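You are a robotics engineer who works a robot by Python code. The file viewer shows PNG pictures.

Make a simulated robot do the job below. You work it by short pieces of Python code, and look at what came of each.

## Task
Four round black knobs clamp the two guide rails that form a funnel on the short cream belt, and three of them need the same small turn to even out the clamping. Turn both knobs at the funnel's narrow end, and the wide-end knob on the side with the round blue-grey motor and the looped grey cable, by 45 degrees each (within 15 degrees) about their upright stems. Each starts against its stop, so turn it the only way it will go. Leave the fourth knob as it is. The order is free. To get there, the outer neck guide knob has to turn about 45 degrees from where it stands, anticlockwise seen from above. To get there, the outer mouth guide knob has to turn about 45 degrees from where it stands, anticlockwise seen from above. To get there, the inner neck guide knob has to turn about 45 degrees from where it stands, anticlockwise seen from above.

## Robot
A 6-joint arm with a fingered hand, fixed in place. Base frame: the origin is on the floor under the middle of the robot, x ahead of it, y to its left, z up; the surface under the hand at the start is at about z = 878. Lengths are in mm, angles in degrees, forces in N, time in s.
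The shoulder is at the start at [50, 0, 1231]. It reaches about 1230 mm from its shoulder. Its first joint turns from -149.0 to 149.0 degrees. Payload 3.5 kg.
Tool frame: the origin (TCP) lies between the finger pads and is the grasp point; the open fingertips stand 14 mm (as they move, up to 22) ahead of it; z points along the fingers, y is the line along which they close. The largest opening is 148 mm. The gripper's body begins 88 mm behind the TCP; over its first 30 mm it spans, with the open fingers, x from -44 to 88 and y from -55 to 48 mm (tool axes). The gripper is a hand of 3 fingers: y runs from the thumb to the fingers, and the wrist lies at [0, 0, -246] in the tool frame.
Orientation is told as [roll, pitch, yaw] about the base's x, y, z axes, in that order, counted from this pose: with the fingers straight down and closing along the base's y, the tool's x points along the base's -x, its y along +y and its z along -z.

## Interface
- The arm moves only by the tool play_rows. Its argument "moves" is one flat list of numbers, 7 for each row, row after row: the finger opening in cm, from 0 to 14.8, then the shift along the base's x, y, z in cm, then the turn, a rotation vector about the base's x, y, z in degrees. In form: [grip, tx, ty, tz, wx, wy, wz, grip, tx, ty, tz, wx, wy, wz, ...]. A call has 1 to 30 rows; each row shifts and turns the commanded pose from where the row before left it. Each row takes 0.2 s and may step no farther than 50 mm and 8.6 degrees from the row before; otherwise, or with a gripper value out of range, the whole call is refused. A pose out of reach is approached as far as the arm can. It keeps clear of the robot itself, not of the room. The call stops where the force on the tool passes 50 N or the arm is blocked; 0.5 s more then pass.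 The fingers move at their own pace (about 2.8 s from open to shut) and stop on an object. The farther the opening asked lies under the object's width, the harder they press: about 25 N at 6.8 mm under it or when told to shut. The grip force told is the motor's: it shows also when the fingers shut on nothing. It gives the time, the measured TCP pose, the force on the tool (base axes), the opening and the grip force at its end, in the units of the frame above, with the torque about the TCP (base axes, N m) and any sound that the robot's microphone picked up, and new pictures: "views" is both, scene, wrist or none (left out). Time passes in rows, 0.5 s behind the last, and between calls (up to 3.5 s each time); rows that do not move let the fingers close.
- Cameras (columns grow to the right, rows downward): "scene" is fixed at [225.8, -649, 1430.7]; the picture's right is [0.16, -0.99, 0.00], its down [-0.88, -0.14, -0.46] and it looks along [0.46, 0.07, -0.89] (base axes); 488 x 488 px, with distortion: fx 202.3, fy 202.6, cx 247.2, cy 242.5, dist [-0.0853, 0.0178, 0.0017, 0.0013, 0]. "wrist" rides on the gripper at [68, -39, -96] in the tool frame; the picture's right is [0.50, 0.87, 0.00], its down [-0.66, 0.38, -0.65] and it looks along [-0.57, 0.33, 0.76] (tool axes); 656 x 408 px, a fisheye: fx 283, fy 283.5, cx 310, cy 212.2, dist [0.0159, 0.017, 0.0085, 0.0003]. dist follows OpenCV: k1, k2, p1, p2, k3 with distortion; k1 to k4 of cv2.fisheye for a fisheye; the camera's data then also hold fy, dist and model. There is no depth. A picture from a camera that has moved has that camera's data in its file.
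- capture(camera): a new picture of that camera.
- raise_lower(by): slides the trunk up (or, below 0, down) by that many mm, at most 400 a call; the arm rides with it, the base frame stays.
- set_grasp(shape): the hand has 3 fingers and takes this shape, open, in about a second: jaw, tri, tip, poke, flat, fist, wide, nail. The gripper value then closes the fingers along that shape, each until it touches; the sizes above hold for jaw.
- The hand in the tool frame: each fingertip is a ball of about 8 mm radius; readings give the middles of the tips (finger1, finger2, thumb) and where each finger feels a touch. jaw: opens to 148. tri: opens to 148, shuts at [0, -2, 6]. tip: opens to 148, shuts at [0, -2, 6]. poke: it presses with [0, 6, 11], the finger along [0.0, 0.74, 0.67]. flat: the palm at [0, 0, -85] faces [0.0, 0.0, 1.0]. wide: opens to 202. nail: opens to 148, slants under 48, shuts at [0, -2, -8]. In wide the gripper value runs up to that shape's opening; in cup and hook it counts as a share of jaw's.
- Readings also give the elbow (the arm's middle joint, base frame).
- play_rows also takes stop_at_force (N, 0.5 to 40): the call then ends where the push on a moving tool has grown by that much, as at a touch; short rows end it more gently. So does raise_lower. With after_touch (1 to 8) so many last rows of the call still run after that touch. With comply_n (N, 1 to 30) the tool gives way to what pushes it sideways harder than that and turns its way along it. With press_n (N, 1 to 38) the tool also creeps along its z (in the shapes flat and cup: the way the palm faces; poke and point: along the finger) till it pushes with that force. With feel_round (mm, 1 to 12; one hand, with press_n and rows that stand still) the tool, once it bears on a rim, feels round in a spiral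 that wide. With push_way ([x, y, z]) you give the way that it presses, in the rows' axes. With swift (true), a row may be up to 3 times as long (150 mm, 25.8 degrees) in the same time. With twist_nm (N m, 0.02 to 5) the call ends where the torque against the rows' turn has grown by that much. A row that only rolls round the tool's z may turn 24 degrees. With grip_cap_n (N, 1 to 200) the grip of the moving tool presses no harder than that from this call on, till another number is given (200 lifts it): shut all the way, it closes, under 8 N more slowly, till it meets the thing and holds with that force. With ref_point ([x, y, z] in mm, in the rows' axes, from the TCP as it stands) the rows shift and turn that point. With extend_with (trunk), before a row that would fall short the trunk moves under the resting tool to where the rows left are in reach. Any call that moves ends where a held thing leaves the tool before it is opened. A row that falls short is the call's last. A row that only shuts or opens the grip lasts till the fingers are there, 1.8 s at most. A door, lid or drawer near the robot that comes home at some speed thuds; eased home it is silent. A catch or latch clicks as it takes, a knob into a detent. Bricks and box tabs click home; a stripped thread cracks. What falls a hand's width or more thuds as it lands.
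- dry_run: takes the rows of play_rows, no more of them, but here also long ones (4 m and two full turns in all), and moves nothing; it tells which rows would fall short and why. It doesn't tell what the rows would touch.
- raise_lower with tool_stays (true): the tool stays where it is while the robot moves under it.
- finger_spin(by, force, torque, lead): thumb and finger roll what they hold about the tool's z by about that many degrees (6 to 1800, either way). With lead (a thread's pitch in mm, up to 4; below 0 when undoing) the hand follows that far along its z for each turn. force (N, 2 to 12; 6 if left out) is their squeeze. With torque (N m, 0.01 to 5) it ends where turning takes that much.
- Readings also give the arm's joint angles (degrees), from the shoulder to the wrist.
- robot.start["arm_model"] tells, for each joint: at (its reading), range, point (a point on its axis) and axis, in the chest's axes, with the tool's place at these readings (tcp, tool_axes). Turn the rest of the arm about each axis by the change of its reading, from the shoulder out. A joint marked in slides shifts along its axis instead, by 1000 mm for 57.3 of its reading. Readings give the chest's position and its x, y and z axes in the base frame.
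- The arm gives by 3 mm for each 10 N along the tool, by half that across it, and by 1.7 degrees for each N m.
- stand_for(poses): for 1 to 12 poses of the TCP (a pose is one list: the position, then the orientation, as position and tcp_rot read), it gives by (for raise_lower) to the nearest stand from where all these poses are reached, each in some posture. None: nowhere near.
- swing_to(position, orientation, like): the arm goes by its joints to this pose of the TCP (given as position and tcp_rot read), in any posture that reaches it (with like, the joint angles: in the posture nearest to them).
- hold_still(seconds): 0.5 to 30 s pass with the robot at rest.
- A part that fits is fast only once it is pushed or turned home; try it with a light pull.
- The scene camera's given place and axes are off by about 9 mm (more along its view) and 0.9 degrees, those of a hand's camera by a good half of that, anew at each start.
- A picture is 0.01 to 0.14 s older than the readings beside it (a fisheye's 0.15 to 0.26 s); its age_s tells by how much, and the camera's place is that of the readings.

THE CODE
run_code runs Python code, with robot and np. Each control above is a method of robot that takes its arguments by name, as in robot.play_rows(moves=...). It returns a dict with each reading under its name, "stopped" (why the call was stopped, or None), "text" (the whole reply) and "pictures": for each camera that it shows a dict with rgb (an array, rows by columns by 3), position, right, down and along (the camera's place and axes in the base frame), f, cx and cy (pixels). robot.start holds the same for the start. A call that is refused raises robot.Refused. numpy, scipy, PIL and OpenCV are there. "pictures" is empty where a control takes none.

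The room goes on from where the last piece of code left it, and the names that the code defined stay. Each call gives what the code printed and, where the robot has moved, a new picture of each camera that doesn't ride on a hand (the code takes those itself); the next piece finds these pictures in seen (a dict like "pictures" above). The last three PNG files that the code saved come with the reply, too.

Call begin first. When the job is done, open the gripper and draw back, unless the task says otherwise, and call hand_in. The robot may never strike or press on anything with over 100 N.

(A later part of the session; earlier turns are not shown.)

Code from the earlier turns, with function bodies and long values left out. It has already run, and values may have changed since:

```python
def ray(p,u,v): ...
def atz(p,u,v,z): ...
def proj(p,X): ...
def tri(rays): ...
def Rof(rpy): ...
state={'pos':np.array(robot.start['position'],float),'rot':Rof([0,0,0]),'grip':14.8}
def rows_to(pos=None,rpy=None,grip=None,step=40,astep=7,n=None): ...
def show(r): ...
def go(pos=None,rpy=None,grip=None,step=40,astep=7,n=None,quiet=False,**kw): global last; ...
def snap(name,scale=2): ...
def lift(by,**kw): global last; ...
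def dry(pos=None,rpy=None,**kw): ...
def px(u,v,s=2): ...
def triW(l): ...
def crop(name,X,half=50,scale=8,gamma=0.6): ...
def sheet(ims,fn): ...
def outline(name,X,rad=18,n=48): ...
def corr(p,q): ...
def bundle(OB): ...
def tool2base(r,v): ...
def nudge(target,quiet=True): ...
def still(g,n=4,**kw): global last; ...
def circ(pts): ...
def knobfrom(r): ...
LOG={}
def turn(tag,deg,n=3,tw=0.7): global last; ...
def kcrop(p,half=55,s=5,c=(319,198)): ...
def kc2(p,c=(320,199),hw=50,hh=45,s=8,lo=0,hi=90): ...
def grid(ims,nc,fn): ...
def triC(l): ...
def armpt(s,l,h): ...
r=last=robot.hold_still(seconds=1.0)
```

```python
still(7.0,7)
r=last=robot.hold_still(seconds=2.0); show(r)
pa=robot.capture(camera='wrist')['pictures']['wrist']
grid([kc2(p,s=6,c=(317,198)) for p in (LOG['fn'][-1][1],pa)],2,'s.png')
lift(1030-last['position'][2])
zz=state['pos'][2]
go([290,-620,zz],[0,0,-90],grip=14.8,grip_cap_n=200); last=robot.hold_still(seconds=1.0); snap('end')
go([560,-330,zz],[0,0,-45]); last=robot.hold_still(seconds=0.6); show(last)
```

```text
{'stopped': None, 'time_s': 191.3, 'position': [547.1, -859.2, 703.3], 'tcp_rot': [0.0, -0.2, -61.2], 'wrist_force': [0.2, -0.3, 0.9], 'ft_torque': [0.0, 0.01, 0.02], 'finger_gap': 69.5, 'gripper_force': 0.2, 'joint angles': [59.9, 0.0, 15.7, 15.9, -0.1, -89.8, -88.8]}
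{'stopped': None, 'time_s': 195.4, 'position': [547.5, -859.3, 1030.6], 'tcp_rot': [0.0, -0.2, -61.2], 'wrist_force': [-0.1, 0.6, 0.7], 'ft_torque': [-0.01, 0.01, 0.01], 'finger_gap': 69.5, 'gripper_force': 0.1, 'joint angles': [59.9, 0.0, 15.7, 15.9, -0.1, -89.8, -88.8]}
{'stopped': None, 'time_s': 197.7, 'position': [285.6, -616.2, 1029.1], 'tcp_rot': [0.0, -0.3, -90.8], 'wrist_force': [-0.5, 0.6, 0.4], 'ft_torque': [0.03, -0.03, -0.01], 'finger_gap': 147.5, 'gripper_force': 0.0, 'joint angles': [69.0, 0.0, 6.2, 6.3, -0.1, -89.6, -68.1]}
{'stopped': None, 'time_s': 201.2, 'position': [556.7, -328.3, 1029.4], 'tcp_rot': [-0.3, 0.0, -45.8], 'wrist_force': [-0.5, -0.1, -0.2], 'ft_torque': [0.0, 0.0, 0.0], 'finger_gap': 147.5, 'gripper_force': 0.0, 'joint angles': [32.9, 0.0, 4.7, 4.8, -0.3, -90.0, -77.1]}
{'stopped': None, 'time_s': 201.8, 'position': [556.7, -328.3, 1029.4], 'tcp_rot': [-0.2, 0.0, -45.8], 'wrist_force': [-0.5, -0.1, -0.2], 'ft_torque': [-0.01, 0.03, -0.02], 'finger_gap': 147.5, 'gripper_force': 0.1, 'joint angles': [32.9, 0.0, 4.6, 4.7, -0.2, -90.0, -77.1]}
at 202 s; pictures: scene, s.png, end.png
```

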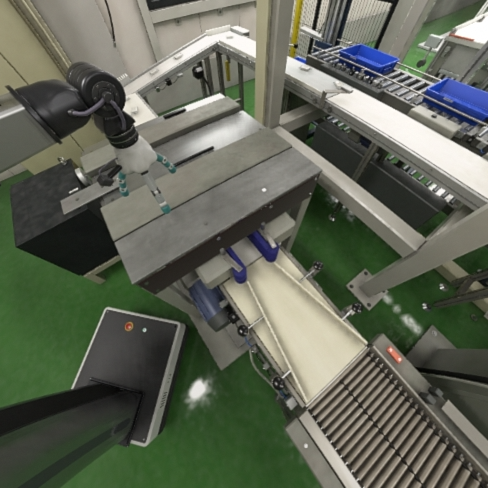

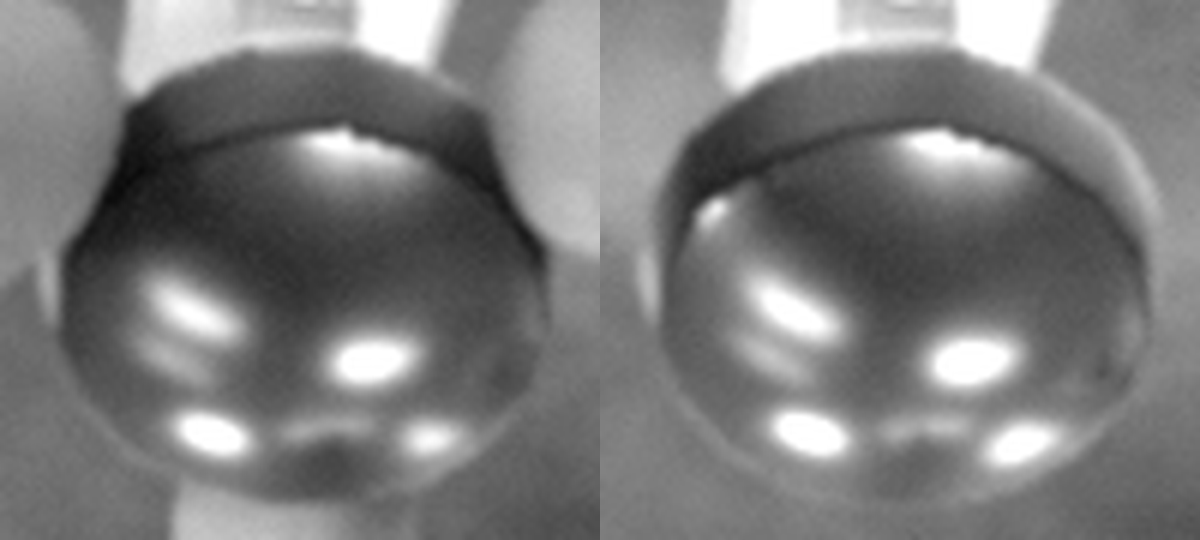

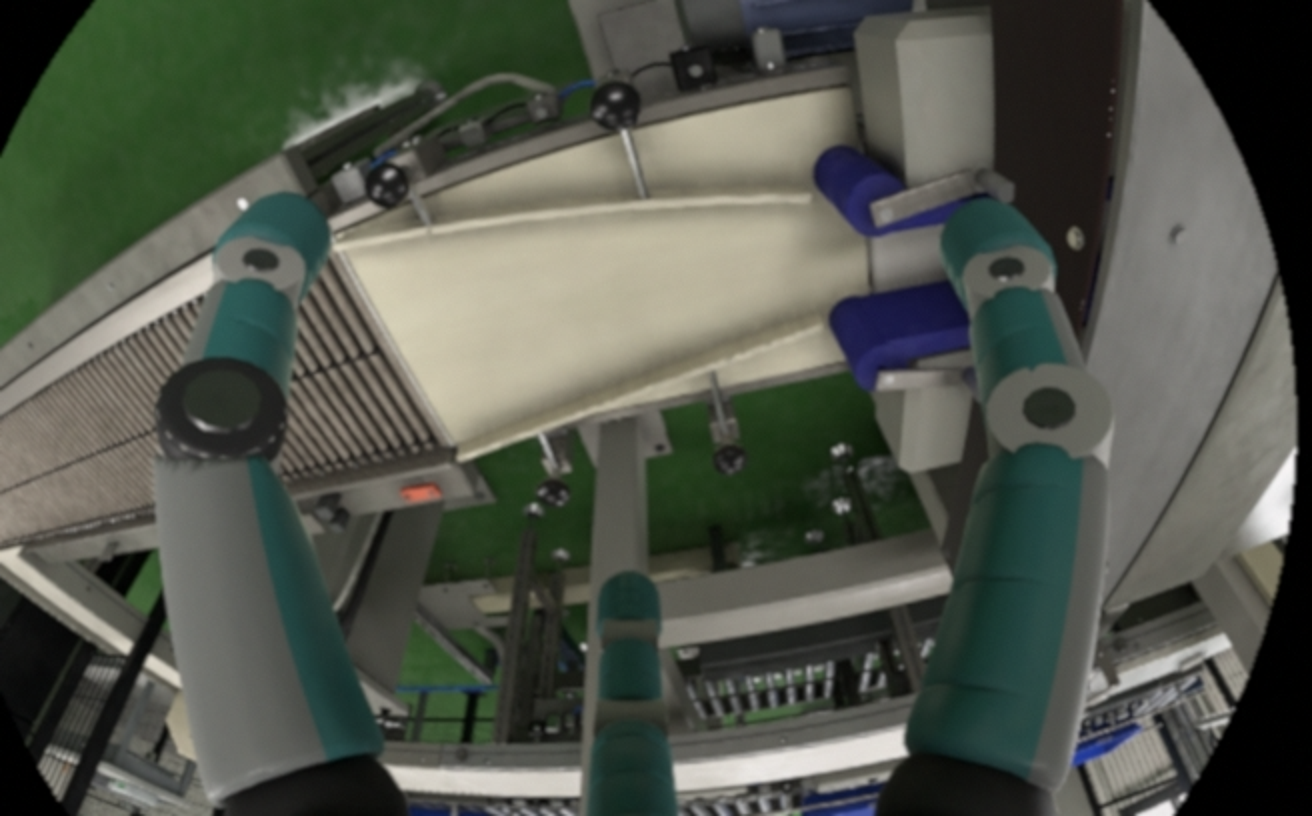

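Request:
hand_in()

```text
Handed in.
```

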